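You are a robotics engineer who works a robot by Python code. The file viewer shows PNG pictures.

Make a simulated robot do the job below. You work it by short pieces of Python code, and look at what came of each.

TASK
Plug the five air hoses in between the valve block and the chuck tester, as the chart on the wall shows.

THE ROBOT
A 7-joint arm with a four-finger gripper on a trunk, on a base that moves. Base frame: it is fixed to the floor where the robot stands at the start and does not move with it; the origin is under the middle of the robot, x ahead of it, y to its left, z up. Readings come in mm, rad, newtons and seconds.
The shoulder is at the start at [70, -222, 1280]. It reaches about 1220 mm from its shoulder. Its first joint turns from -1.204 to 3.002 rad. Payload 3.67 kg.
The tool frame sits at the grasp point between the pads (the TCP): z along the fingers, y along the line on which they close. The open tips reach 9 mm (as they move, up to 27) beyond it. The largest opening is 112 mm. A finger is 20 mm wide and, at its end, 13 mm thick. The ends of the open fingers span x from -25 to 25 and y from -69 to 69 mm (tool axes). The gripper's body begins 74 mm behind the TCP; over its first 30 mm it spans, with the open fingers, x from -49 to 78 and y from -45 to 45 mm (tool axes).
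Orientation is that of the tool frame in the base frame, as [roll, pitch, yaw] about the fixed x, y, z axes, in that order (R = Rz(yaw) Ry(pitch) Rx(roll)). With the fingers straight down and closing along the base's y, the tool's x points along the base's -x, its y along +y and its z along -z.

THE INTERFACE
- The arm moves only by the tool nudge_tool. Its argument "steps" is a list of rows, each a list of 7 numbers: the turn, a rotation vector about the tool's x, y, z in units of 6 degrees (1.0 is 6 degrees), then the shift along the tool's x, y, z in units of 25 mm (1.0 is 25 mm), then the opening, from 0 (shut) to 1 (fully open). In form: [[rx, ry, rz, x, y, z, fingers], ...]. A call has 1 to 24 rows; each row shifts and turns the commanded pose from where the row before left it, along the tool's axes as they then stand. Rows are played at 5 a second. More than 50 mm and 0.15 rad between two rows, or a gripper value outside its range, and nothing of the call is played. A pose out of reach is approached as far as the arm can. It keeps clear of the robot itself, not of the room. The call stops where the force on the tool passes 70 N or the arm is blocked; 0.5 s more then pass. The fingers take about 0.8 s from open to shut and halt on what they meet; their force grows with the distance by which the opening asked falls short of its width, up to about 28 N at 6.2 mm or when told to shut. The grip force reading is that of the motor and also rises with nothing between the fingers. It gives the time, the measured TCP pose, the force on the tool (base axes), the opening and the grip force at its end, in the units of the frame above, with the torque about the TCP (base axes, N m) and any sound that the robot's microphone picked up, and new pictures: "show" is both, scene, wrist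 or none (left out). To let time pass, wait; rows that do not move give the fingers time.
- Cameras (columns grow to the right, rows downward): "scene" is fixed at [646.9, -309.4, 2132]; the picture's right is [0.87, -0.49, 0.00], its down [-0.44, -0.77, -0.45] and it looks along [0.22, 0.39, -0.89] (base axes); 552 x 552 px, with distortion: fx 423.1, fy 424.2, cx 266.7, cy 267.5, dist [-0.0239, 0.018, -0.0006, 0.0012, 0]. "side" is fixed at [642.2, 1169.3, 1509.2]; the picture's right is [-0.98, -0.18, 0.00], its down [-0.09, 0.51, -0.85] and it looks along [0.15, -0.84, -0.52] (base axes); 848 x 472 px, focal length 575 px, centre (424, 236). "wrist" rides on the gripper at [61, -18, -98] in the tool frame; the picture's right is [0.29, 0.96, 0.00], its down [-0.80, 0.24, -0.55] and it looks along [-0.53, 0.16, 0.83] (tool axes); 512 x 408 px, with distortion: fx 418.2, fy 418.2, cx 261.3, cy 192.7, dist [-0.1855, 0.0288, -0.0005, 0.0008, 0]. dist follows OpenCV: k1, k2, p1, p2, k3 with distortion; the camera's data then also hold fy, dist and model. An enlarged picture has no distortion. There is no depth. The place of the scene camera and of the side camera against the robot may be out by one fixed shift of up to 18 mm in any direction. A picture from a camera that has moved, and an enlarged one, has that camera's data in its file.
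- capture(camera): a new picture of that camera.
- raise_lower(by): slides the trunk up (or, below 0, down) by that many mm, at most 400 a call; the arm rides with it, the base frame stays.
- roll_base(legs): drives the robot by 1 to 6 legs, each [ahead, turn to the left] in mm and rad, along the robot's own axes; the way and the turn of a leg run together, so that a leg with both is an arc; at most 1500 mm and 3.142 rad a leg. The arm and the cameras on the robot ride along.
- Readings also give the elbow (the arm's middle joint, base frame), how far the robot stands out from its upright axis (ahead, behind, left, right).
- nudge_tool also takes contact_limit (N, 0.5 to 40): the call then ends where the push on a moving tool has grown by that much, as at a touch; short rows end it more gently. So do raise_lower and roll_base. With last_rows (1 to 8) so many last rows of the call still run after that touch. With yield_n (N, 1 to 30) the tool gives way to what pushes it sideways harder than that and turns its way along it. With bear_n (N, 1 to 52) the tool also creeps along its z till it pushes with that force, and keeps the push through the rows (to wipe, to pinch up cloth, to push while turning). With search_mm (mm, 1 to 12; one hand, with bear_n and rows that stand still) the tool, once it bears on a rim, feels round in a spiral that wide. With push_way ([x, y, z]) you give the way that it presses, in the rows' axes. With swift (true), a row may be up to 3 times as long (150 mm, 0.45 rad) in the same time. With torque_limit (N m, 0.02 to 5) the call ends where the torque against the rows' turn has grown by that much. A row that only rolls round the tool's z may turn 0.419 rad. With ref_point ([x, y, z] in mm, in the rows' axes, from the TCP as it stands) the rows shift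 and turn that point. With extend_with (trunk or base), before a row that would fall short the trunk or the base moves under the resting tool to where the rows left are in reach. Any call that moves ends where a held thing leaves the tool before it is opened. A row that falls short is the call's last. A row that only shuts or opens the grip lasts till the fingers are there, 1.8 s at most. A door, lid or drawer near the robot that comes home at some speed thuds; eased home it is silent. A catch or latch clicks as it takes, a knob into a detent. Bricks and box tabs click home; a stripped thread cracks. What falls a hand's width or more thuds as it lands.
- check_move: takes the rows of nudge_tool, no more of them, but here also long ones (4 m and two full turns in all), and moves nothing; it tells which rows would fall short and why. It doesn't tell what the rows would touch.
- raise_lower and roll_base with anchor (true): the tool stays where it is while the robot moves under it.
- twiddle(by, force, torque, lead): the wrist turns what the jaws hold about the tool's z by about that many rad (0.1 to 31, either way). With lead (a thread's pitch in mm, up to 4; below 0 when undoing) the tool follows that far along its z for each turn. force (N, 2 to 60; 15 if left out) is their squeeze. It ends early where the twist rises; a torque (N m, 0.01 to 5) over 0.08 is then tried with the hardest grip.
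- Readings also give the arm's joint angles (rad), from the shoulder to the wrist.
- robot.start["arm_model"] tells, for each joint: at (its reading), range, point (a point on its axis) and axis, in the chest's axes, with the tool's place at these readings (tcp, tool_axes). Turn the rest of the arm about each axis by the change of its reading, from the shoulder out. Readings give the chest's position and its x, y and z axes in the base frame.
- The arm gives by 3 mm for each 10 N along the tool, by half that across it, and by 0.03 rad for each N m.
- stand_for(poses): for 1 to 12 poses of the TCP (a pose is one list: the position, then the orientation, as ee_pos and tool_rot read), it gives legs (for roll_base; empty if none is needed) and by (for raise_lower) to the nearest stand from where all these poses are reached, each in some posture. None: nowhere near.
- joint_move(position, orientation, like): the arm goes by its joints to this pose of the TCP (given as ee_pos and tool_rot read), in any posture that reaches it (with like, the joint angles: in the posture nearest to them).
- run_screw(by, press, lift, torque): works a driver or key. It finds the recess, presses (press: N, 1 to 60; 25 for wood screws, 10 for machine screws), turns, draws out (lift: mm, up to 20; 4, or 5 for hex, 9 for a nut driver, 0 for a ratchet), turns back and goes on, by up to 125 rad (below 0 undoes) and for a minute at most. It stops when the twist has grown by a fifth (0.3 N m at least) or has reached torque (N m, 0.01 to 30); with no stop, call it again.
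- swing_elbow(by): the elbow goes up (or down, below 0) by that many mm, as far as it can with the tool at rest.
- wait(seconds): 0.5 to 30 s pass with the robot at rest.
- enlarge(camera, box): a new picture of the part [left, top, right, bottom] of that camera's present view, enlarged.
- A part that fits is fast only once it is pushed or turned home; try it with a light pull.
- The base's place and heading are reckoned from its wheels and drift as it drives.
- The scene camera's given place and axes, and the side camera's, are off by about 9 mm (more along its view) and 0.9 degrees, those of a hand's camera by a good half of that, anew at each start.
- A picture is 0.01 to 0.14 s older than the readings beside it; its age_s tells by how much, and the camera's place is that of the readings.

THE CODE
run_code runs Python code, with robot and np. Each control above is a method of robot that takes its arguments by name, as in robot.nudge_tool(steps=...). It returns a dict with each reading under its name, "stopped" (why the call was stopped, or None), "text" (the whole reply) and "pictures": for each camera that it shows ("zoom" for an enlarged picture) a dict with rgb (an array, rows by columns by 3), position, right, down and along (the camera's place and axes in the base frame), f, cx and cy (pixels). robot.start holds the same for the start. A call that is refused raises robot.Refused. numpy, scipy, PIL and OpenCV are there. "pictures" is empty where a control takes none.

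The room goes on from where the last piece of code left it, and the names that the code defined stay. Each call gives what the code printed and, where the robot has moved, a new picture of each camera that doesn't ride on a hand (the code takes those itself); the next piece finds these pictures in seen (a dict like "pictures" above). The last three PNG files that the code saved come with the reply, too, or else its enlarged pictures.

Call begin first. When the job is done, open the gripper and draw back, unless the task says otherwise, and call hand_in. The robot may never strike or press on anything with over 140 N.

Request:
begin()

```text
The code runs in /workdir/runs/start0.
t: 0.0
ee_pos: [481.8, -588.4, 1178.4]
tool_rot: [3.14, 0.001, -3.141]
force: [0.0, -0.4, -0.3]
ft_torque: [0.02, 0.02, 0.02]
grip_width: 112.0
grasp_force: 0.1
joint angles: [2.243, 1.7, 1.22, 2.096, 1.663, 1.887, -2.716]
elbow: [51.6, -739.9, 1250.3]
trunk travel left (down, up): [-728.0, 112.0]
robot x, y, heading: [-1.0, 1.1, 0.007]
stands out: [542.0, 280.0, 300.0, 822.0]
chest position: [0.9, -0.8, 1279.5]
chest axes: [[1.0, 0.0, -0.0002], [0.0, 1.0, 0.0008], [0.0002, -0.0008, 1.0]]
at 0 s; pictures: scene, side
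```

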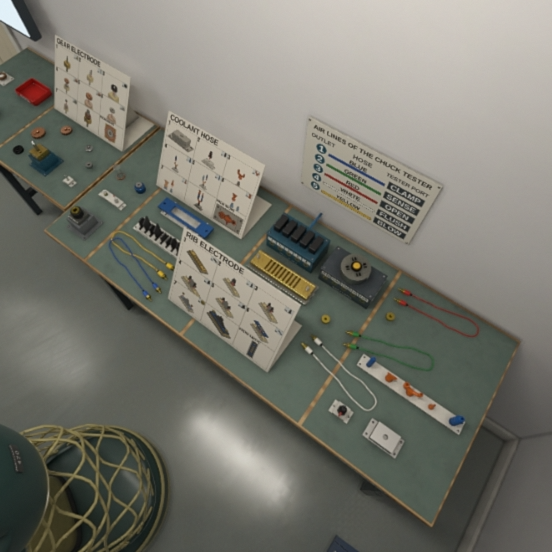

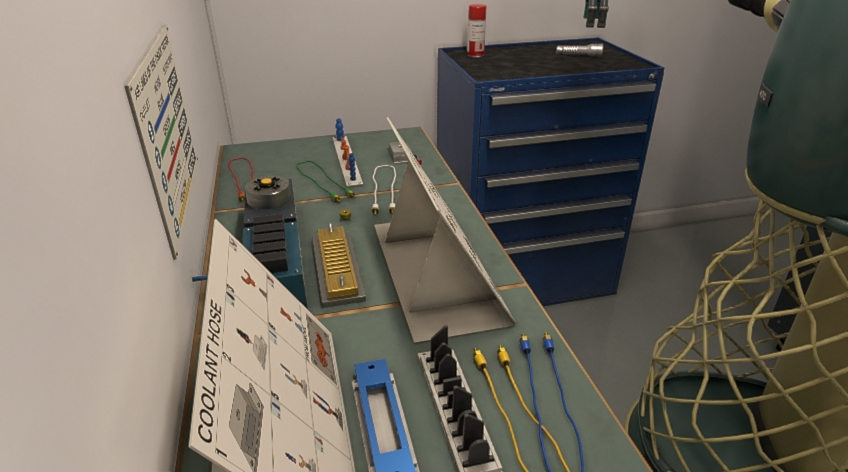

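```python
print(robot.start.keys())
print(robot.start['arm_model'])
from PIL import Image
def sv(p,n): Image.fromarray(np.asarray(p['rgb']).astype('uint8')).save(n)
a=robot.enlarge(camera='scene',box=[295,110,455,250]); sv(a['pictures']['zoom'],'a.png')
b=robot.enlarge(camera='scene',box=[240,200,400,330]); sv(b['pictures']['zoom'],'b.png')
c=robot.enlarge(camera='scene',box=[290,270,490,430]); sv(c['pictures']['zoom'],'c.png')
print({k:v for k,v in a['pictures']['zoom'].items() if k!='rgb'}, a['pictures']['zoom']['rgb'].shape)
print(robot.start['text'])
```

```text
dict_keys(['stopped', 'text', 't', 'ee_pos', 'tool_rot', 'force', 'ft_torque', 'grip_width', 'grasp_force', 'joint angles', 'elbow', 'trunk travel left (down, up)', 'robot x, y, heading', 'stands out', 'chest position', 'chest axes', 'pictures', 'arm_model'])
{'at': [2.24345, 1.7003, 1.22086, 2.09666, 1.6626, 1.88618, -2.71608], 'range': [[-1.15192, 2.96706], [-0.40143, 2.56563], [-2.56563, 2.56563], [0.03491, 2.51327], [-2.86234, 2.86234], [-2.00713, 2.00713], [-3.00197, 3.00197]], 'point': [[69.8, -135.1, 0.2], [69.8, -220.4, 0.3], [54.0, -375.1, -12.2], [51.7, -740.5, -29.8], [198.7, -713.7, 21.1], [481.3, -585.5, 122.4], [481.3, -585.5, 67.4]], 'axis': [[0.0, -1.0, 0.0008], [0.6232, -0.0006, -0.782], [-0.101, -0.9917, -0.0797], [-0.3196, -0.0435, 0.9466], [0.8656, 0.393, 0.3103], [-0.4132, 0.9106, -0.0008], [0.0004, -0.0007, -1.0]], 'slides': [False, False, False, False, False, False, False], 'tcp': [481.4, -585.6, -99.1], 'tool_axes': [[-1.0, -0.0005, -0.0004], [-0.0005, 1.0, -0.0007], [0.0004, -0.0007, -1.0]]}
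{'position': array([ 646.9, -309.4, 2132. ]), 'right': array([ 0.869 , -0.4949,  0.    ]), 'down': array([-0.4413, -0.7748, -0.4527]), 'along': array([ 0.2241,  0.3934, -0.8916]), 'f': 1453.2, 'cx': -97.2, 'cy': 576.8, 'age_s': 0.064} (552, 552, 3)
t: 0.0
ee_pos: [481.8, -588.4, 1178.4]
tool_rot: [3.14, 0.001, -3.141]
force: [0.0, -0.4, -0.3]
ft_torque: [0.02, 0.02, 0.02]
grip_width: 112.0
grasp_force: 0.1
joint angles: [2.243, 1.7, 1.22, 2.096, 1.663, 1.887, -2.716]
elbow: [51.6, -739.9, 1250.3]
trunk travel left (down, up): [-728.0, 112.0]
robot x, y, heading: [-1.0, 1.1, 0.007]
stands out: [542.0, 280.0, 300.0, 822.0]
chest position: [0.9, -0.8, 1279.5]
chest axes: [[1.0, 0.0, -0.0002], [0.0, 1.0, 0.0008], [0.0002, -0.0008, 1.0]]
at 0 s; pictures: a.png, b.png, c.png
```

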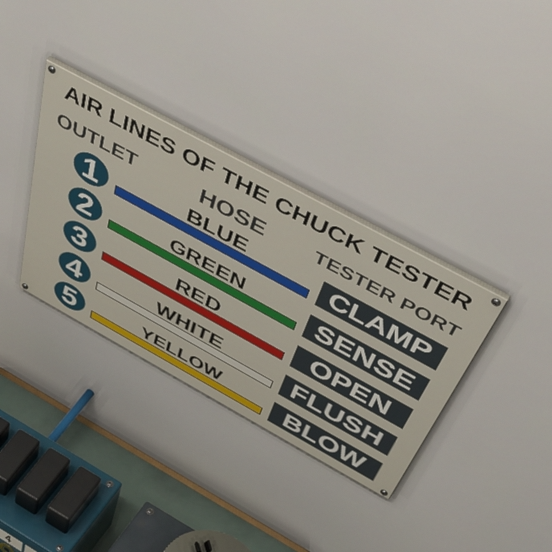

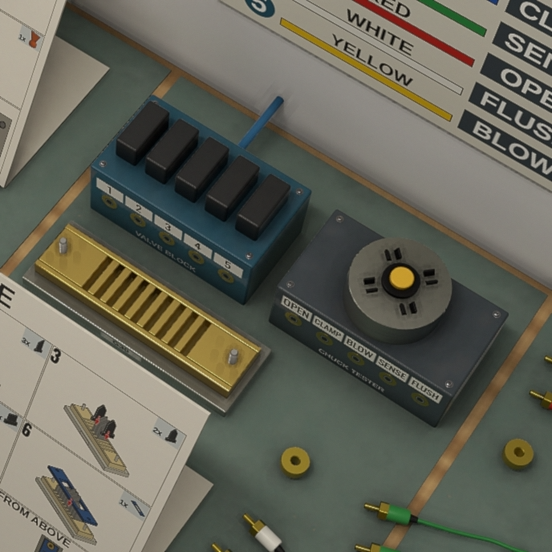

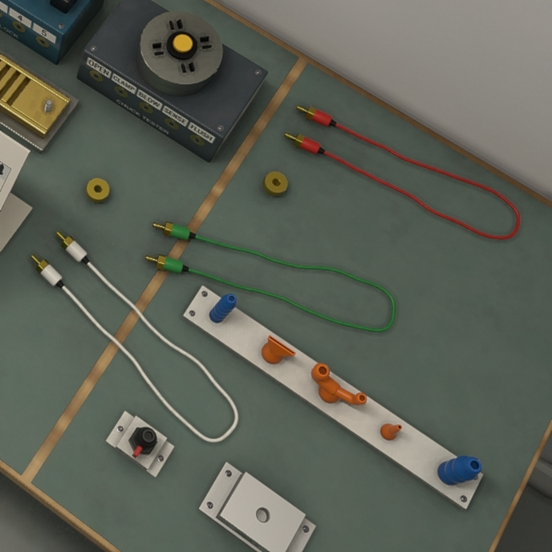

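```python
a=robot.enlarge(camera='scene',box=[255,225,335,305]); sv(a['pictures']['zoom'],'a.png')
b=robot.enlarge(camera='scene',box=[310,245,390,325]); sv(b['pictures']['zoom'],'b.png')
c=robot.enlarge(camera='scene',box=[90,190,220,320]); sv(c['pictures']['zoom'],'c.png')
```

```text
at 0 s; pictures: a.png, b.png, c.png
```

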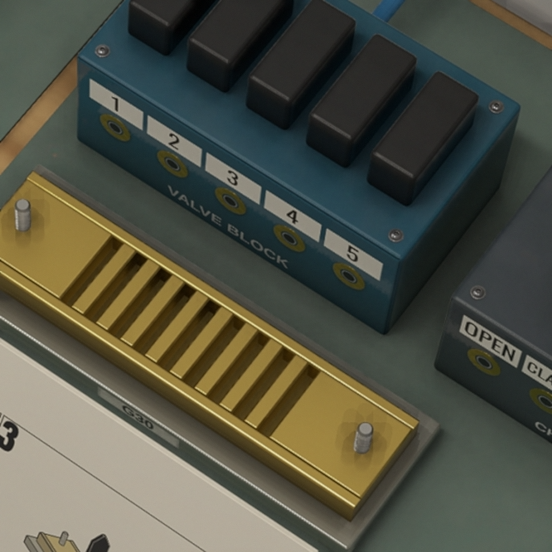

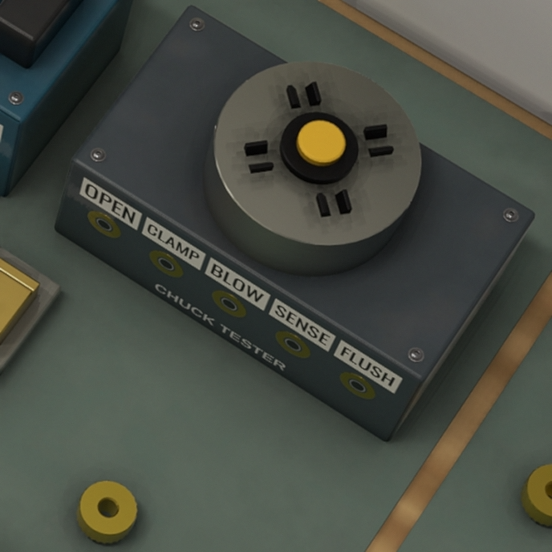

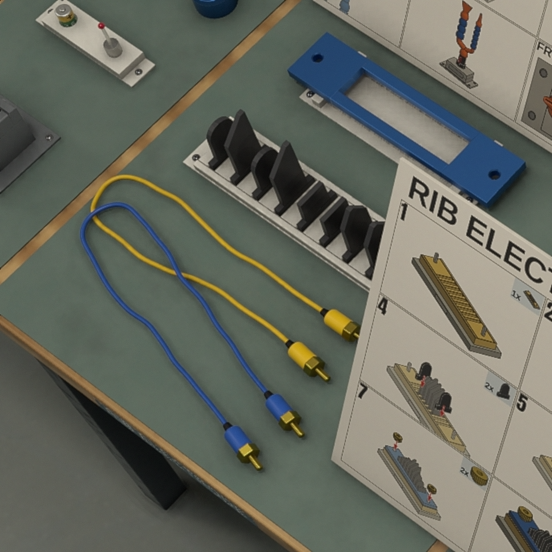

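```python
a=robot.enlarge(camera='side',box=[200,110,480,330]); sv(a['pictures']['zoom'],'a.png')
b=robot.enlarge(camera='side',box=[420,300,620,470]); sv(b['pictures']['zoom'],'b.png')
c=robot.capture(camera='wrist'); sv(c['pictures']['wrist'],'c.png')
for k,p in robot.start['pictures'].items(): print(k,{k:v for k,v in p.items() if k!='rgb'})
print({k:v for k,v in c['pictures']['wrist'].items() if k!='rgb'})
```

```text
scene {'position': array([ 646.9, -309.4, 2132. ]), 'right': array([ 0.869 , -0.4949,  0.    ]), 'down': array([-0.4413, -0.7748, -0.4527]), 'along': array([ 0.2241,  0.3934, -0.8916]), 'f': 423.1, 'cx': 266.7, 'cy': 267.5, 'fy': 424.2, 'dist': array([-0.0239,  0.018 , -0.0006,  0.0012,  0.    ]), 'model': 'radial', 'age_s': 0.064}
wrist {'position': array([ 421.2, -606.9, 1275.7]), 'right': array([-0.289 ,  0.9573,  0.0012]), 'down': array([0.7968, 0.2399, 0.5546]), 'along': array([ 0.5306,  0.1613, -0.8321]), 'f': 418.2, 'cx': 261.3, 'cy': 192.7, 'fy': 418.2, 'dist': array([-0.1855,  0.0288, -0.0005,  0.0008,  0.    ]), 'model': 'radial', 'age_s': 0.043}
side {'position': array([ 642.2, 1169.3, 1509.2]), 'right': array([-0.9837, -0.1797,  0.    ]), 'down': array([-0.0938,  0.5136, -0.8529]), 'along': array([ 0.1533, -0.839 , -0.5221]), 'f': 574.6, 'cx': 424.0, 'cy': 236.0, 'age_s': 0.066}
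{'position': array([ 421.2, -606.9, 1275.7]), 'right': array([-0.289 ,  0.9573,  0.0012]), 'down': array([0.7968, 0.2399, 0.5546]), 'along': array([ 0.5306,  0.1613, -0.8321]), 'f': 418.2, 'cx': 261.3, 'cy': 192.7, 'fy': 418.2, 'dist': array([-0.1855,  0.0288, -0.0005,  0.0008,  0.    ]), 'model': 'radial', 'age_s': 0.043}
at 0 s; pictures: a.png, b.png, c.png
```

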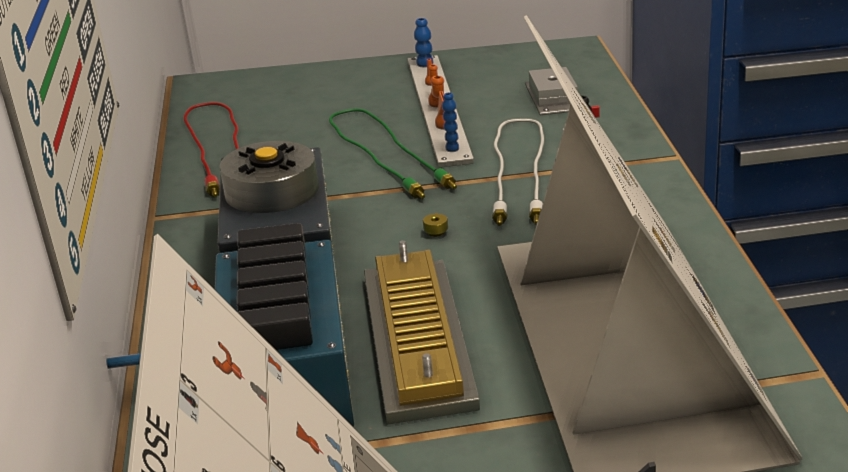

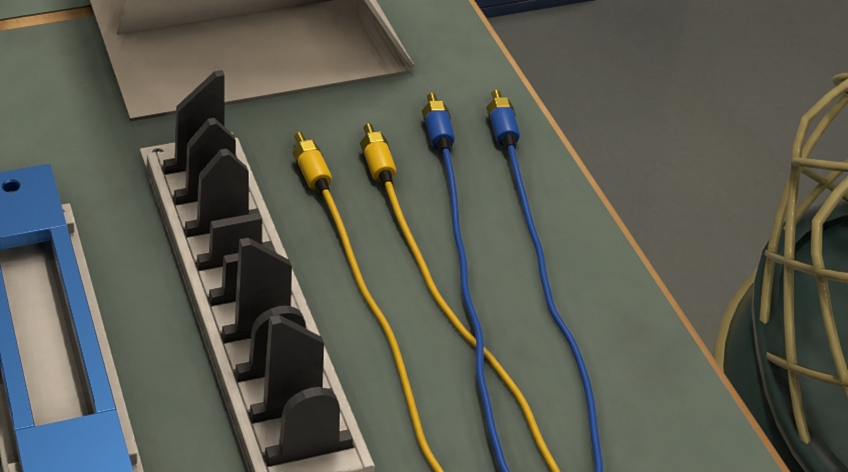

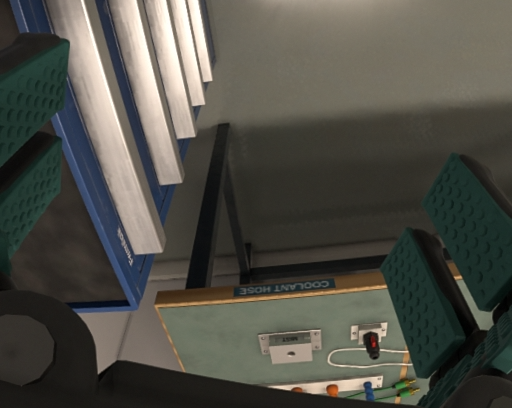

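```python
import cv2
from scipy.spatial.transform import Rotation as Rot
np.set_printoptions(precision=2,suppress=True,linewidth=150)
def camK(p):
    return np.array([[p['f'],0,p['cx']],[0,p.get('fy',p['f']),p['cy']],[0,0,1.]]), np.array(p.get('dist',np.zeros(5)),float)
def camR(p): return np.array([p['right'],p['down'],p['along']],float)
def ray(p,uv):
    K,D=camK(p)
    n=cv2.undistortPointsIter(np.array([[uv]],float),K,D,None,None,(3,50,1e-9))[0,0]
    d=camR(p).T@np.array([n[0],n[1],1]); return np.array(p['position'],float), d/np.linalg.norm(d)
def proj(p,X):
    K,D=camK(p); X=np.atleast_2d(np.array(X,float))
    Xc=(X-np.array(p['position']))@camR(p).T
    return cv2.projectPoints(Xc,np.zeros(3),np.zeros(3),K,D)[0][:,0,:]
def onz(p,uv,z):
    o,d=ray(p,uv); return o+d*(z-o[2])/d[2]
def tri(obs):
    A=np.zeros((3,3));b=np.zeros(3);rs=[ray(p,uv) for p,uv in obs]
    for o,d in rs:
        M=np.eye(3)-np.outer(d,d);A+=M;b+=M@o
    X=np.linalg.solve(A,b)
    return X,[round(float(np.linalg.norm(np.cross(X-o,d))),1) for o,d in rs]
SC=robot.start['pictures']['scene'];SD=robot.start['pictures']['side']
def z2s(uv,box): # zoom px -> scene px (approx)
    return (box[0]+uv[0]*(box[2]-box[0])/552, box[1]+uv[1]*(box[3]-box[1])/552)
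za=robot.enlarge(camera='scene',box=[240,200,400,330])['pictures']['zoom']
zb=robot.enlarge(camera='scene',box=[290,270,490,430])['pictures']['zoom']
zc=robot.enlarge(camera='scene',box=[90,190,220,320])['pictures']['zoom']
zd=robot.enlarge(camera='scene',box=[255,225,335,305])['pictures']['zoom']
ze=robot.enlarge(camera='scene',box=[310,245,390,325])['pictures']['zoom']
sa=robot.enlarge(camera='side',box=[200,110,480,330])['pictures']['zoom']
sb=robot.enlarge(camera='side',box=[420,300,620,470])['pictures']['zoom']
for n,o in dict(btn=[(ze,(321,143)),(sa,(266,153))],nut=[(ze,(107,507)),(sa,(435,218))],pin1=[(zd,(22,203)),(sa,(426,357))],pin2=[(zd,(364,428)),(sa,(403,242))],
  blueA=[(zc,(260,469)),(sb,(496,92))],blueB=[(zc,(301,434)),(sb,(432,95))],yelA=[(zc,(327,379)),(sb,(368,125))],
  cornerTable=[(SC,(432,526)),(SD,(421,127))],cornerT2=[(SC,(521,341)),(SD,(220,146))],
  standtop=[(SC,(305,301)),(SD,(387,118))],standtop2=[(SC,(184,228)),(SD,(439,213))],standfoot=[(SC,(168,298)),(SD,(514,324))],
  white1=[(zb,(33,257)),(sa,(536,221))],white2=[(zb,(59,234)),(sa,(499,222))],green1=[(zb,(146,258)),(sa,(456,187))],green2=[(zb,(154,226)),(sa,(423,196))],
  red1=[(zb,(286,136)),(sa,(214,196))],vscrew=[(zd,(103,51)),(sa,(332,345))],vscrew2=[(zd,(396,236)),(sa,(322,245))]).items():
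    print(n,*tri(o))
sv(sa,'a.png')
```

```text
btn [1200.39   82.64  937.16] [1.8, 1.8]
nut [1047.7     7.59  833.92] [0.6, 0.6]
pin1 [963.87 307.55 863.82] [1.2, 1.2]
pin2 [1046.09  119.56  867.05] [0.1, 0.1]
blueA [573.14 352.82 820.67] [4.6, 4.6]
blueB [613.61 364.08 821.53] [4.3, 4.3]
yelA [651.77 398.92 820.74] [3.8, 3.8]
cornerTable [ 978.31 -620.11  819.82] [1.0, 1.0]
cornerT2 [1565.42 -363.83  811.44] [3.7, 3.7]
standtop [ 942.05   14.32 1081.77] [8.0, 8.0]
standtop2 [ 762.94  392.77 1071.08] [2.7, 2.7]
standfoot [628.79 334.86 818.41] [2.6, 2.6]
white1 [939.15 -23.31 824.2 ] [0.1, 0.1]
white2 [980.32 -14.7  823.49] [0.1, 0.1]
green1 [1052.5   -88.87  823.38] [0.0, 0.0]
green2 [1083.92  -61.15  822.33] [1.0, 1.0]
red1 [1318.91  -36.32  804.3 ] [20.9, 20.9]
vscrew [1033.22  347.38  895.48] [0.7, 0.7]
vscrew2 [1104.11  187.54  896.38] [0.0, 0.0]
at 0 s; pictures: a.png
```

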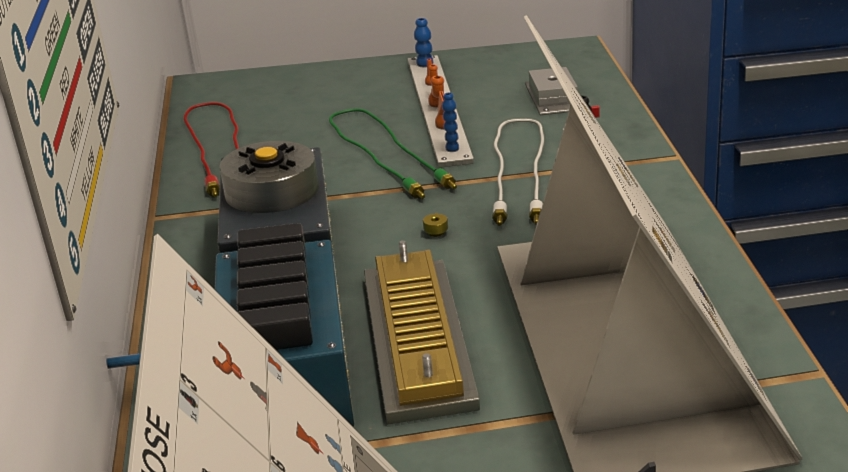

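```python
TH=np.radians(23.6)
def RB(th=None):
    th=TH if th is None else th
    return np.array([[np.cos(th),-np.sin(th),0],[np.sin(th),np.cos(th),0],[0,0,1]])
def W(a,b,z): return RB()@np.array([a,b,z],float)
def B(X): return np.array(X,float)@RB()
def ortho(p,a0,a1,b0,b1,z,s=1.0,grid=100):
    aa=np.arange(a1,a0,-1/s);bb=np.arange(b1,b0,-1/s)
    A_,B_=np.meshgrid(aa,bb,indexing='ij')
    X=np.stack([A_.ravel(),B_.ravel(),np.full(A_.size,z)],1)@RB().T
    K,D=camK(p);Xc=(X-np.array(p['position']))@camR(p).T
    x=Xc[:,0]/Xc[:,2];y=Xc[:,1]/Xc[:,2];r2=x*x+y*y
    k=1+D[0]*r2+D[1]*r2*r2
    u=K[0,0]*(x*k+2*D[2]*x*y+D[3]*(r2+2*x*x))+K[0,2];v=K[1,1]*(y*k+D[2]*(r2+2*y*y)+2*D[3]*x*y)+K[1,2]
    u[Xc[:,2]<0]=-9
    im=cv2.remap(np.asarray(p['rgb']).astype('uint8'),u.reshape(A_.shape).astype('f4'),v.reshape(A_.shape).astype('f4'),cv2.INTER_CUBIC)
    if grid:
        for a in np.arange(np.ceil(a0/grid)*grid,a1,grid):
            r=int((a1-a)*s);cv2.line(im,(0,r),(12,r),(255,255,255),1);cv2.putText(im,str(int(a)),(14,r+4),0,0.4,(255,255,255),1)
            for b in np.arange(np.ceil(b0/grid)*grid,b1,grid):
                c=int((b1-b)*s);cv2.drawMarker(im,(c,r),(255,255,255),cv2.MARKER_CROSS,5,1)
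        for b in np.arange(np.ceil(b0/grid)*grid,b1,grid):
            c=int((b1-b)*s);cv2.putText(im,str(int(b)),(c-12,12),0,0.4,(255,255,255),1)
    return im
zz=robot.enlarge(camera='scene',box=[80,150,530,530])['pictures']['zoom']
Image.fromarray(ortho(SC,550,1400,-1050,500,815,0.8)).save('a.png')
z1=robot.enlarge(camera='scene',box=[230,200,450,420])['pictures']['zoom']
Image.fromarray(ortho(z1,750,1300,-750,0,815,1.5,50)).save('b.png')
for n,X in dict(btn=[1200.39,82.64,937.16],nut=[1047.7,7.59,833.92],pin1=[963.87,307.55,863.82],pin2=[1046.09,119.56,867.05],st1=[942,14,1081],st2=[763,393,1071],vs=[1033.22,347.38,895.48],vs2=[1104.11,187.54,896.38]).items(): print(n,B(X))
print(robot.stand_for(poses=[list(W(a,b,z))+[np.pi,0,np.pi+TH] for a,b,z in [(1040,-100,860),(1040,-480,860),(680,120,830),(1200,-560,830),(680,100,1480),(950,-450,1480)]]))
```

```text
btn [1133.08 -404.85  937.16]
nut [ 963.11 -412.49  833.92]
pin1 [1006.38 -104.06  863.82]
pin2 [1006.46 -309.24  867.05]
st1 [ 868.82 -364.3  1081.  ]
st2 [ 856.52   54.66 1071.  ]
vs [1085.88  -95.32  895.48]
vs2 [1086.85 -270.17  896.38]
{'stopped': None, 'text': 'legs: [[0.0, 0.278], [546.0, 0.0], [0.0, -0.278]]\nby: 0.0', 'legs': [[0.0, 0.278], [546.0, 0.0], [0.0, -0.278]], 'by': 0.0, 'pictures': {}}
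at 0 s; pictures: scene, side, a.png, b.png
```

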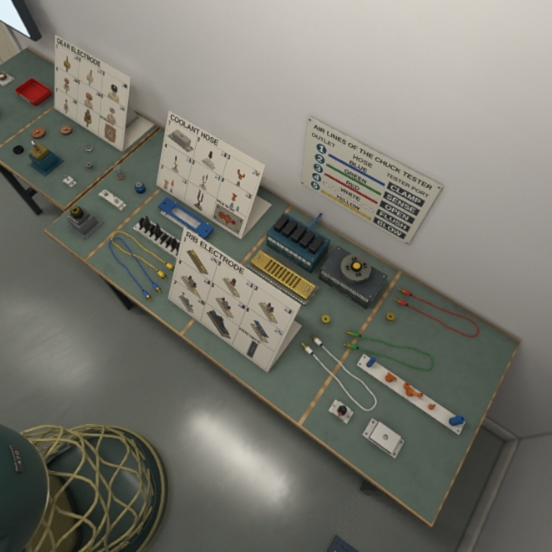

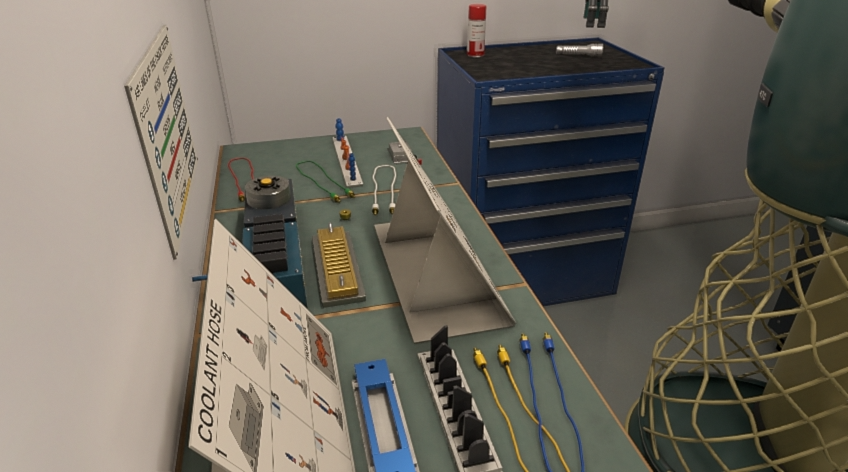

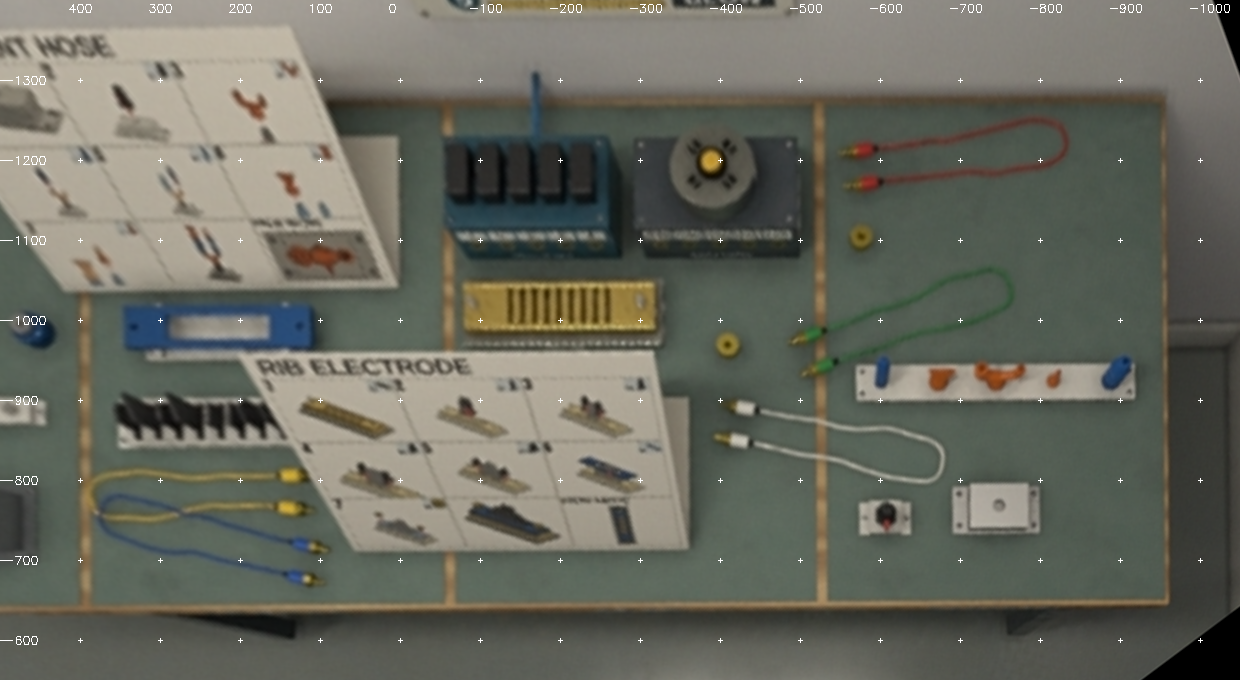

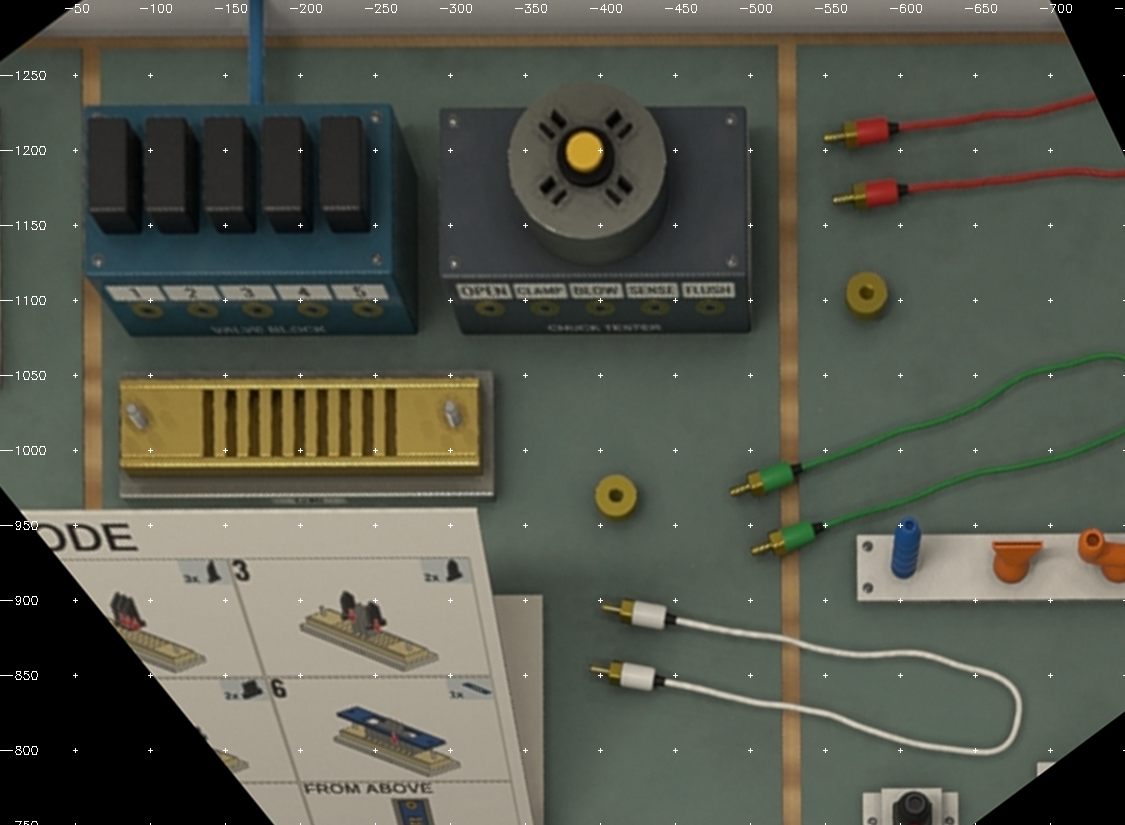

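```python
AM=robot.start['arm_model']
Q0=np.array(AM['at']);QR=np.array(AM['range']);PT=np.array(AM['point']);AX=np.array(AM['axis']);AX/=np.linalg.norm(AX,axis=1)[:,None]
TA=np.array(AM['tool_axes']).T
def fk(q):
    R=np.eye(3);t=np.zeros(3);pts=[];axs=[]
    for i in range(7):
        pts.append(R@PT[i]+t);axs.append(R@AX[i])
        Ri=Rot.from_rotvec(AX[i]*(q[i]-Q0[i])).as_matrix()
        t=t+R@(PT[i]-Ri@PT[i]);R=R@Ri
    return R@np.array(AM['tcp'])+t,R@TA,np.array(pts),np.array(axs)
from scipy.optimize import least_squares
def Rdown(yaw): # yaw: heading of the plug (-x tool)
    return Rot.from_euler('xyz',[np.pi,0,np.pi+yaw]).as_matrix()
def ik(p,R,q0,ez=None):
    def f(q):
        P,Rq,pts,_=fk(q)
        r=list((P-p)/100)+list(Rot.from_matrix(Rq@R.T).as_rotvec())
        if ez is not None: r.append((pts[3][2]-ez)/1000)
        return np.array(r+list((q-q0)*1e-3))
    s=least_squares(f,np.clip(q0,QR[:,0]+1e-3,QR[:,1]-1e-3),bounds=(QR[:,0],QR[:,1]))
    return s.x,np.linalg.norm(s.fun[:6])
ra,rb,cz=290,0,1390
for name,(a,b,z,yw) in dict(v1=(1040,-110,860,0),t5=(1040,-480,860,0),red=(1200,-590,825,90),white=(850,-440,825,80),blue=(680,135,825,-105),yel=(800,140,825,-90),hiL=(680,100,1480,-45),hiR=(950,-450,1480,0)).items():
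    for q0 in ([2.0,1.2,1.2,1.6,1.6,1.5,-2.7],[2.0,1.2,1.2,1.6,-1.5,-1.5,0.4]):
        q,e=ik(np.array([a-ra,b-rb,z-cz]),Rdown(np.radians(yw)),np.array(q0),ez=(-20 if z<1000 else 150))
        print(name,q,round(e,3),fk(q)[2][3]+[ra,rb,cz])
```

```text
v1 [ 1.57  0.48  0.93  1.58  1.57  0.93 -2.04] 0.0 [ 834.09 -435.79 1370.  ]
v1 [ 1.57  0.48  0.93  1.58 -1.58 -0.93  1.1 ] 0.0 [ 834.09 -435.78 1370.  ]
t5 [ 1.58  0.95  0.91  1.47  1.65  0.92 -2.65] 0.0 [ 684.15 -628.   1370.  ]
t5 [ 1.58  0.95  0.91  1.47 -1.49 -0.92  0.49] 0.0 [ 684.15 -628.   1370.  ]
red [ 1.5   0.41  0.03  0.62  0.   -0.87 -1.99] 0.022 [ 832.72 -428.4  1320.65]
red [ 1.5   0.41  0.03  0.62  0.   -0.87 -1.99] 0.022 [ 832.67 -428.5  1320.64]
white [ 1.94  0.45 -0.11  1.91  1.15  0.06 -3.  ] 0.02 [ 807.92 -450.43 1524.57]
white [ 1.59  1.16  0.78  1.91 -1.87 -0.85 -0.54] 0.0 [ 592.42 -686.48 1370.  ]
blue [ 1.58 -0.06  0.77  2.03  1.15  0.86  0.94] 0.0 [ 877.41 -161.82 1369.99]
blue [ 1.87 -0.4   0.42  1.97 -0.66 -0.1   3.  ] 0.295 [ 821.34   -3.45 1498.3 ]
yel [1.58 0.03 0.82 1.84 1.34 0.85 0.33] 0.0 [ 880.54 -207.24 1369.99]
yel [ 1.88 -0.4   0.4   1.8  -0.95 -0.26  3.  ] 0.1 [ 820.2    -4.04 1504.19]
hiL [ 1.83  0.26  2.06  2.13  2.1   1.87 -0.33] 0.0 [ 848.93 -320.83 1540.01]
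hiL [ 1.83  0.26  2.06  2.13 -1.04 -1.88  2.81] 0.0 [ 848.93 -320.83 1540.01]
hiR [ 2.25  1.14  1.31  1.73  1.91  1.89 -2.54] 0.0 [ 558.28 -678.58 1540.  ]
hiR [ 2.25  1.14  1.31  1.73 -1.23 -1.89  0.6 ] 0.0 [ 558.29 -678.58 1540.  ]
at 0 s; pictures: none, as the robot has not moved
```

```python
r=robot.raise_lower(by=105);print(r['text'])
r=robot.roll_base(legs=[[0,0.405],[285,0]]);print(r['text'])
ST=r
```

```text
t: 1.9
ee_pos: [482.0, -588.4, 1282.5]
tool_rot: [3.14, 0.001, -3.141]
force: [-0.2, 0.1, 0.4]
ft_torque: [0.03, 0.03, 0.01]
grip_width: 112.0
grasp_force: 0.1
joint angles: [2.248, 1.702, 1.215, 2.096, 1.662, 1.885, -2.717]
elbow: [49.6, -743.2, 1353.5]
trunk travel left (down, up): [-833.0, 7.0]
robot x, y, heading: [-1.0, 1.1, 0.007]
stands out: [542.0, 280.0, 300.0, 822.0]
chest position: [0.6, -2.9, 1385.5]
chest axes: [[1.0, 0.0, -0.0003], [0.0, 1.0, 0.001], [0.0003, -0.001, 1.0]]
t: 5.2
ee_pos: [923.7, -243.0, 1286.6]
tool_rot: [-3.141, 0.002, -2.742]
force: [-0.6, 0.2, -0.6]
ft_torque: [0.02, -0.05, 0.0]
grip_width: 112.0
grasp_force: 0.1
joint angles: [2.25, 1.698, 1.215, 2.1, 1.665, 1.887, -2.712]
elbow: [593.0, -554.8, 1354.2]
trunk travel left (down, up): [-833.0, 7.0]
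robot x, y, heading: [251.6, 107.1, 0.398]
stands out: [539.0, 280.0, 300.0, 820.0]
chest position: [253.7, 109.2, 1385.1]
chest axes: [[0.9215, 0.3885, 0.0014], [-0.3885, 0.9215, -0.0005], [-0.0015, -0.0001, 1.0]]
at 5 s; pictures: scene, side
```

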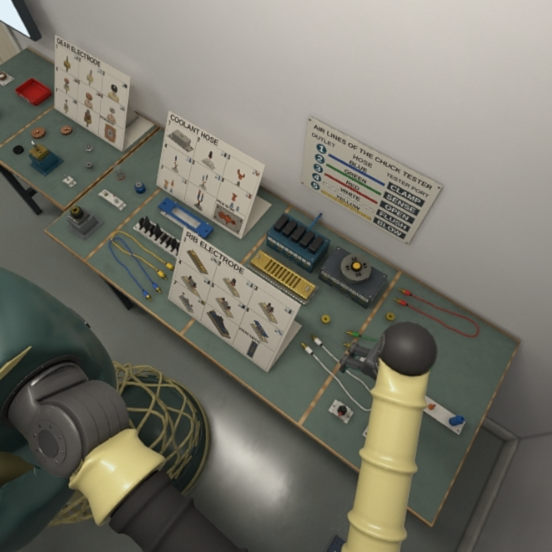

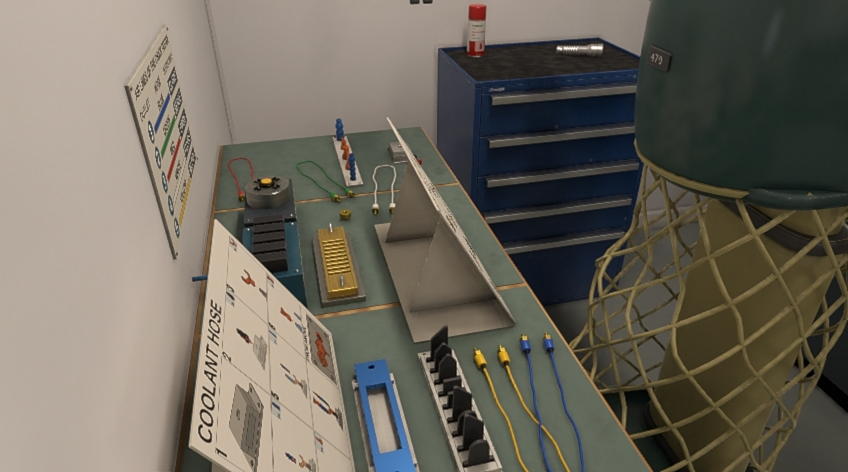

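```python
def pose(r=None):
    r=r or ST
    return np.array(r['ee_pos'],float),Rot.from_euler('xyz',r['tool_rot']).as_matrix()
def chest(r=None):
    r=r or ST
    return np.array(r['chest position'],float),np.array(r['chest axes'],float).T
def fkw(q):
    c,Rc=chest();P,R,pts,ax=fk(q);return c+Rc@P,Rc@R,pts@Rc.T+c
def st(r=None,tag=''):
    r=r or ST;p,R=pose(r);Rb=RB().T@R
    yaw=np.degrees(np.arctan2(-Rb[1,0],-Rb[0,0]))
    print(tag,'t',r['t'],'B',B(p),'yaw %.1f'%yaw,'zax',Rb[:,2].round(3),'F',B(r['force']),'w',r['grip_width'],'gf',r['grasp_force'],'q',np.array(r['joint angles']),'elb',B(r['elbow']).round(),'stop',r['stopped'])
    ex=[l for l in r['text'].split('\n') if l.split(':')[0] not in ('t','ee_pos','tool_rot','force','ft_torque','grip_width','grasp_force','joint angles','elbow','trunk travel left (down, up)','robot x, y, heading','stands out','chest position','chest axes')]
    if ex: print('   ',ex)
def jm(q):
    global ST
    P,R,_=fkw(np.array(q,float))
    ST=robot.joint_move(position=list(P),orientation=list(Rot.from_matrix(R).as_euler('xyz')),like=list(map(float,q)));st()
q=np.array(ST['joint angles'])
seq=[]
for w in ([1.665,0.9,-2.712],[1.665,0.15,-2.712],[0.09,0.0,-1.14],[-1.477,-0.15,0.43],[-1.477,-0.9,0.43],[-1.477,-1.887,0.43]):
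    qq=q.copy();qq[4:]=w;seq.append(qq);print(B(fkw(qq)[0]))
try:
    for qq in seq: jm(qq)
except robot.Refused as e: print('refused',e)
```

```text
[ 918.93 -515.47 1386.97]
[ 949.48 -501.57 1545.72]
[ 942.17 -504.72 1578.  ]
[ 949.45 -501.5  1545.74]
[ 918.94 -515.44 1386.98]
[ 750.25 -590.8  1287.46]
 t 8.1 B [ 918.89 -513.96 1386.8 ] yaw -16.2 zax [ 0.77  0.34 -0.55] F [-0.8   0.68  0.8 ] w 112.0 gf 0.1 q [ 2.25  1.7   1.23  2.11  1.66  0.9  -2.69] elb [ 323. -746. 1354.] stop None
 t 10.7 B [ 950.2  -503.74 1540.9 ] yaw -86.0 zax [0.9  0.4  0.17] F [-0.06 -0.63 -0.4 ] w 112.0 gf 0.0 q [ 2.33  1.71  1.13  2.11  1.62  0.15 -2.67] elb [ 320. -747. 1351.] stop None
 t 13.9 B [ 942.6  -509.15 1577.7 ] yaw -100.2 zax [0.87 0.38 0.31] F [-1.02  0.66  0.1 ] w 112.0 gf 0.1 q [ 2.32  1.71  1.14  2.11  0.46  0.01 -1.52] elb [ 318. -742. 1356.] stop None
 t 17.7 B [ 950.02 -503.66 1555.5 ] yaw -86.2 zax [0.9  0.4  0.17] F [ 0.15 -0.4   0.3 ] w 112.0 gf 0.1 q [ 1.38  1.68  2.08  2.08 -1.34 -0.1   0.38] elb [ 314. -742. 1383.] stop None
 t 21.6 B [ 918.27 -516.64 1362.4 ] yaw -15.9 zax [ 0.77  0.34 -0.55] F [ 0.9   0.81 -0.6 ] w 112.0 gf 0.0 q [ 1.35  1.71  2.04  2.11 -1.41 -0.78  0.42] elb [ 307. -744. 1388.] stop None
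 t 25.8 B [ 752.35 -592.67 1262.2 ] yaw -0.5 zax [-0.  0. -1.] F [0.04 0.09 0.5 ] w 112.0 gf 0.1 q [ 1.32  1.71  2.06  2.1  -1.42 -1.76  0.42] elb [ 306. -744. 1389.] stop None
at 26 s; pictures: scene, side
```

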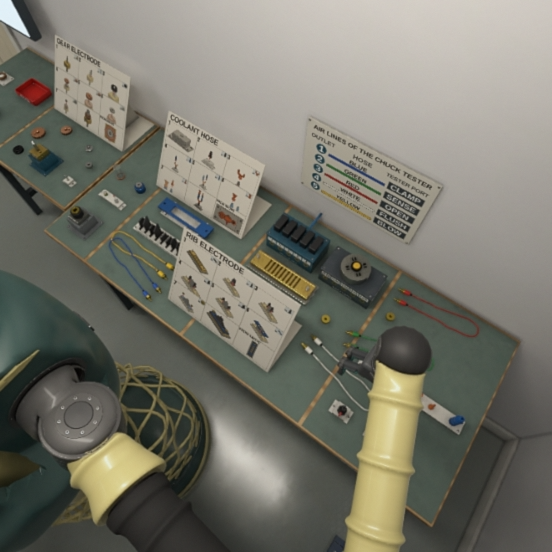

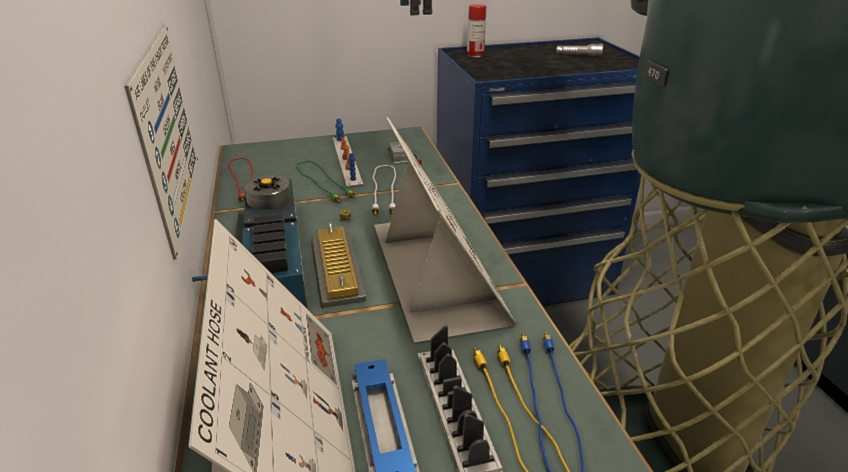

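```python
GR=1.0
def RT(yaw=0,pitch=0,roll=0):
    # yaw: heading of -x tool in bench axes (deg); pitch>0: fingers lean toward that heading
    return Rdown(TH+np.radians(yaw))@Rot.from_euler('y',-np.radians(pitch)).as_matrix()@Rot.from_euler('x',np.radians(roll)).as_matrix()
def rows_to(p0,R0,p1,R1,g,step=30,astep=0.1):
    rv=Rot.from_matrix(R0.T@R1).as_rotvec();d=p1-p0
    n=max(1,int(np.ceil(max(np.linalg.norm(d)/step,np.linalg.norm(rv)/astep))))
    rows=[];R=R0
    for i in range(n):
        rows.append([float(x) for x in list(np.degrees(rv/n)/6)+list(R.T@d/n/25)+[g]])
        R=R@Rot.from_rotvec(rv/n).as_matrix()
    return rows
def play(rows,**kw):
    global ST
    for i in range(0,len(rows),24):
        ST=robot.nudge_tool(steps=rows[i:i+24],**kw)
        if ST['stopped']: print('STOPPED',ST['stopped']);return False
    return True
def go(P,R=None,step=30,astep=0.1,fix=1,quiet=False,**kw):
    p0,R0=pose();R=R0 if R is None else R;p1=W(*P)
    ok=play(rows_to(p0,R0,p1,R,GR,step,astep),**kw)
    for k in range(fix):
        if not ok: break
        p0,R0=pose()
        if np.linalg.norm(p1-p0)<0.4 and Rot.from_matrix(R0.T@R).magnitude()<0.004: break
        ok=play(rows_to(p0,R0,p1,R,GR,step,astep),**kw)
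    if not quiet or not ok: st()
    return ok
def wr(name=None):
    r=robot.capture(camera='wrist');p=r['pictures']['wrist'];p['tp'],p['tR']=pose()
    if name: sv(p,name)
    return p
def zoom(box,name=None,cam='wrist'):
    p=robot.enlarge(camera=cam,box=[int(round(x)) for x in box])['pictures']['zoom'];p['tp'],p['tR']=pose()
    if name: sv(p,name)
    return p
go((950,-450,1150),RT(0),fix=0)
go((950,-450,1150),RT(0),fix=0)
print(ST['text'])
w=wr('a.png')
```

```text
t 28.7 B [ 948.84 -449.9  1149.7 ] yaw -0.1 zax [-0.   -0.01 -1.  ] F [-0.01  0.22 -0.1 ] w 112.0 gf 0.2 q [ 1.22  1.21  1.99  1.89 -1.66 -1.7   0.64] elb [ 542. -701. 1317.] stop None
    ["joints allow a turn about the tool's z of: [2.269, -3.665]"]
 t 29.3 B [ 950.62 -450.57 1150.1 ] yaw -0.2 zax [ 0.01  0.   -1.  ] F [-0.84 -1.16 -0.1 ] w 112.0 gf 0.1 q [ 1.22  1.21  1.99  1.89 -1.66 -1.69  0.64] elb [ 542. -701. 1317.] stop None
    ["joints allow a turn about the tool's z of: [2.269, -3.491]"]
t: 29.3
ee_pos: [1051.5, -32.3, 1150.1]
tool_rot: [3.14, 0.006, -2.734]
force: [-0.3, -1.4, -0.1]
ft_torque: [-0.01, -0.01, -0.01]
grip_width: 112.0
grasp_force: 0.1
joint angles: [1.222, 1.213, 1.991, 1.89, -1.66, -1.691, 0.637]
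elbow: [777.4, -424.8, 1316.8]
joints allow a turn about the tool's z of: [2.269, -3.491]
trunk travel left (down, up): [-823.0, 17.0]
robot x, y, heading: [254.8, 102.7, 0.401]
stands out: [736.0, 280.0, 300.0, 787.0]
chest position: [255.4, 107.7, 1376.4]
chest axes: [[0.9214, 0.3886, -0.0002], [-0.3886, 0.9214, 0.0009], [0.0005, -0.0007, 1.0]]
at 29 s; pictures: scene, side, a.png
```

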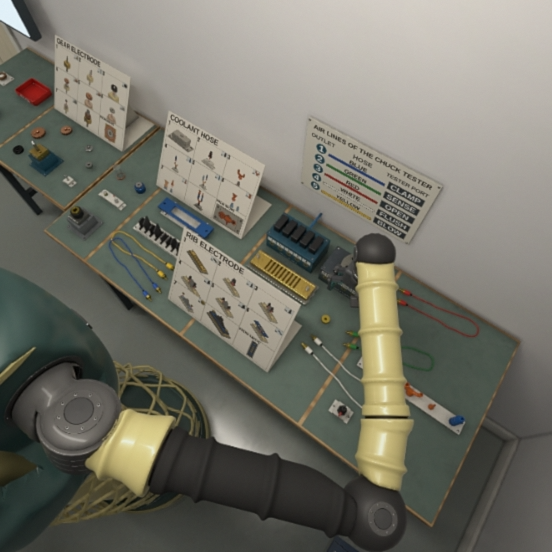

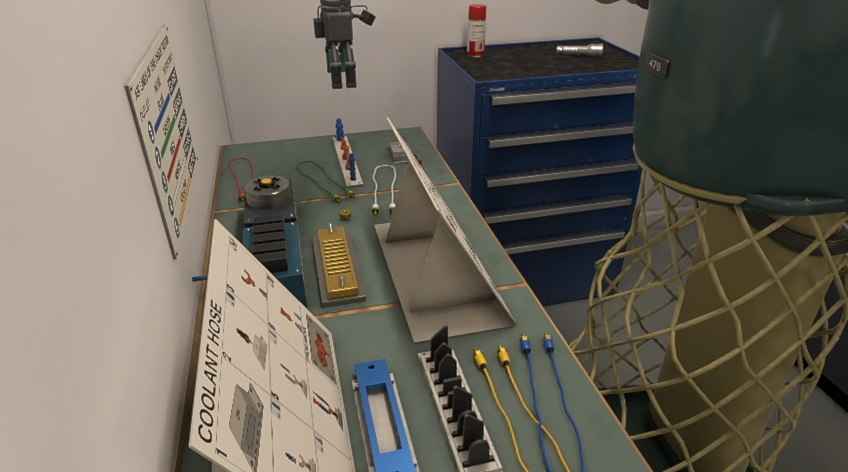

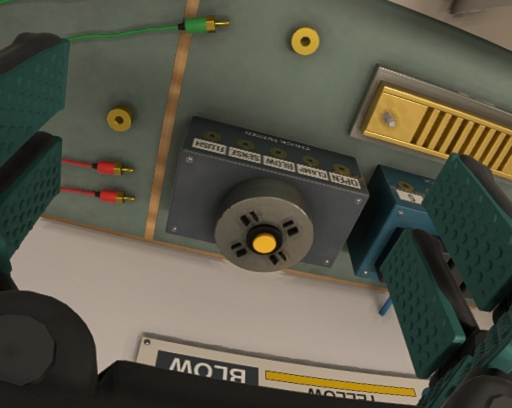

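```python
def grip(g,n=1):
    global GR
    GR=g;play([[0,0,0,0,0,0,g]]*n);st()
grip(0.16,2)
w=wr('a.png')
zoom([270,0,410,110],'b.png','side')
go((950,-450,1150),RT(70))
zoom([270,0,410,110],'c.png','side')
```

```text
t 30.5 B [ 950.89 -450.46 1150.3 ] yaw -0.2 zax [ 0.01  0.   -1.  ] F [-1.21 -0.02  0.4 ] w 18.4 gf 0.1 q [ 1.22  1.21  1.99  1.89 -1.66 -1.69  0.64] elb [ 545. -702. 1316.] stop None
    ['mean force: [-0.25, 0.03, 0.11]', "joints allow a turn about the tool's z of: [2.269, -3.491]"]
 t 34.6 B [ 952.16 -450.8  1149.8 ] yaw 70.0 zax [-0.  0. -1.] F [0.6  1.37 0.4 ] w 18.4 gf 0.1 q [ 1.24  1.21  1.96  1.88 -1.66 -1.69 -0.59] elb [ 544. -702. 1322.] stop None
    ["joints allow a turn about the tool's z of: [3.491, -2.269]"]
at 35 s; pictures: scene, side, a.png, b.png, c.png
```

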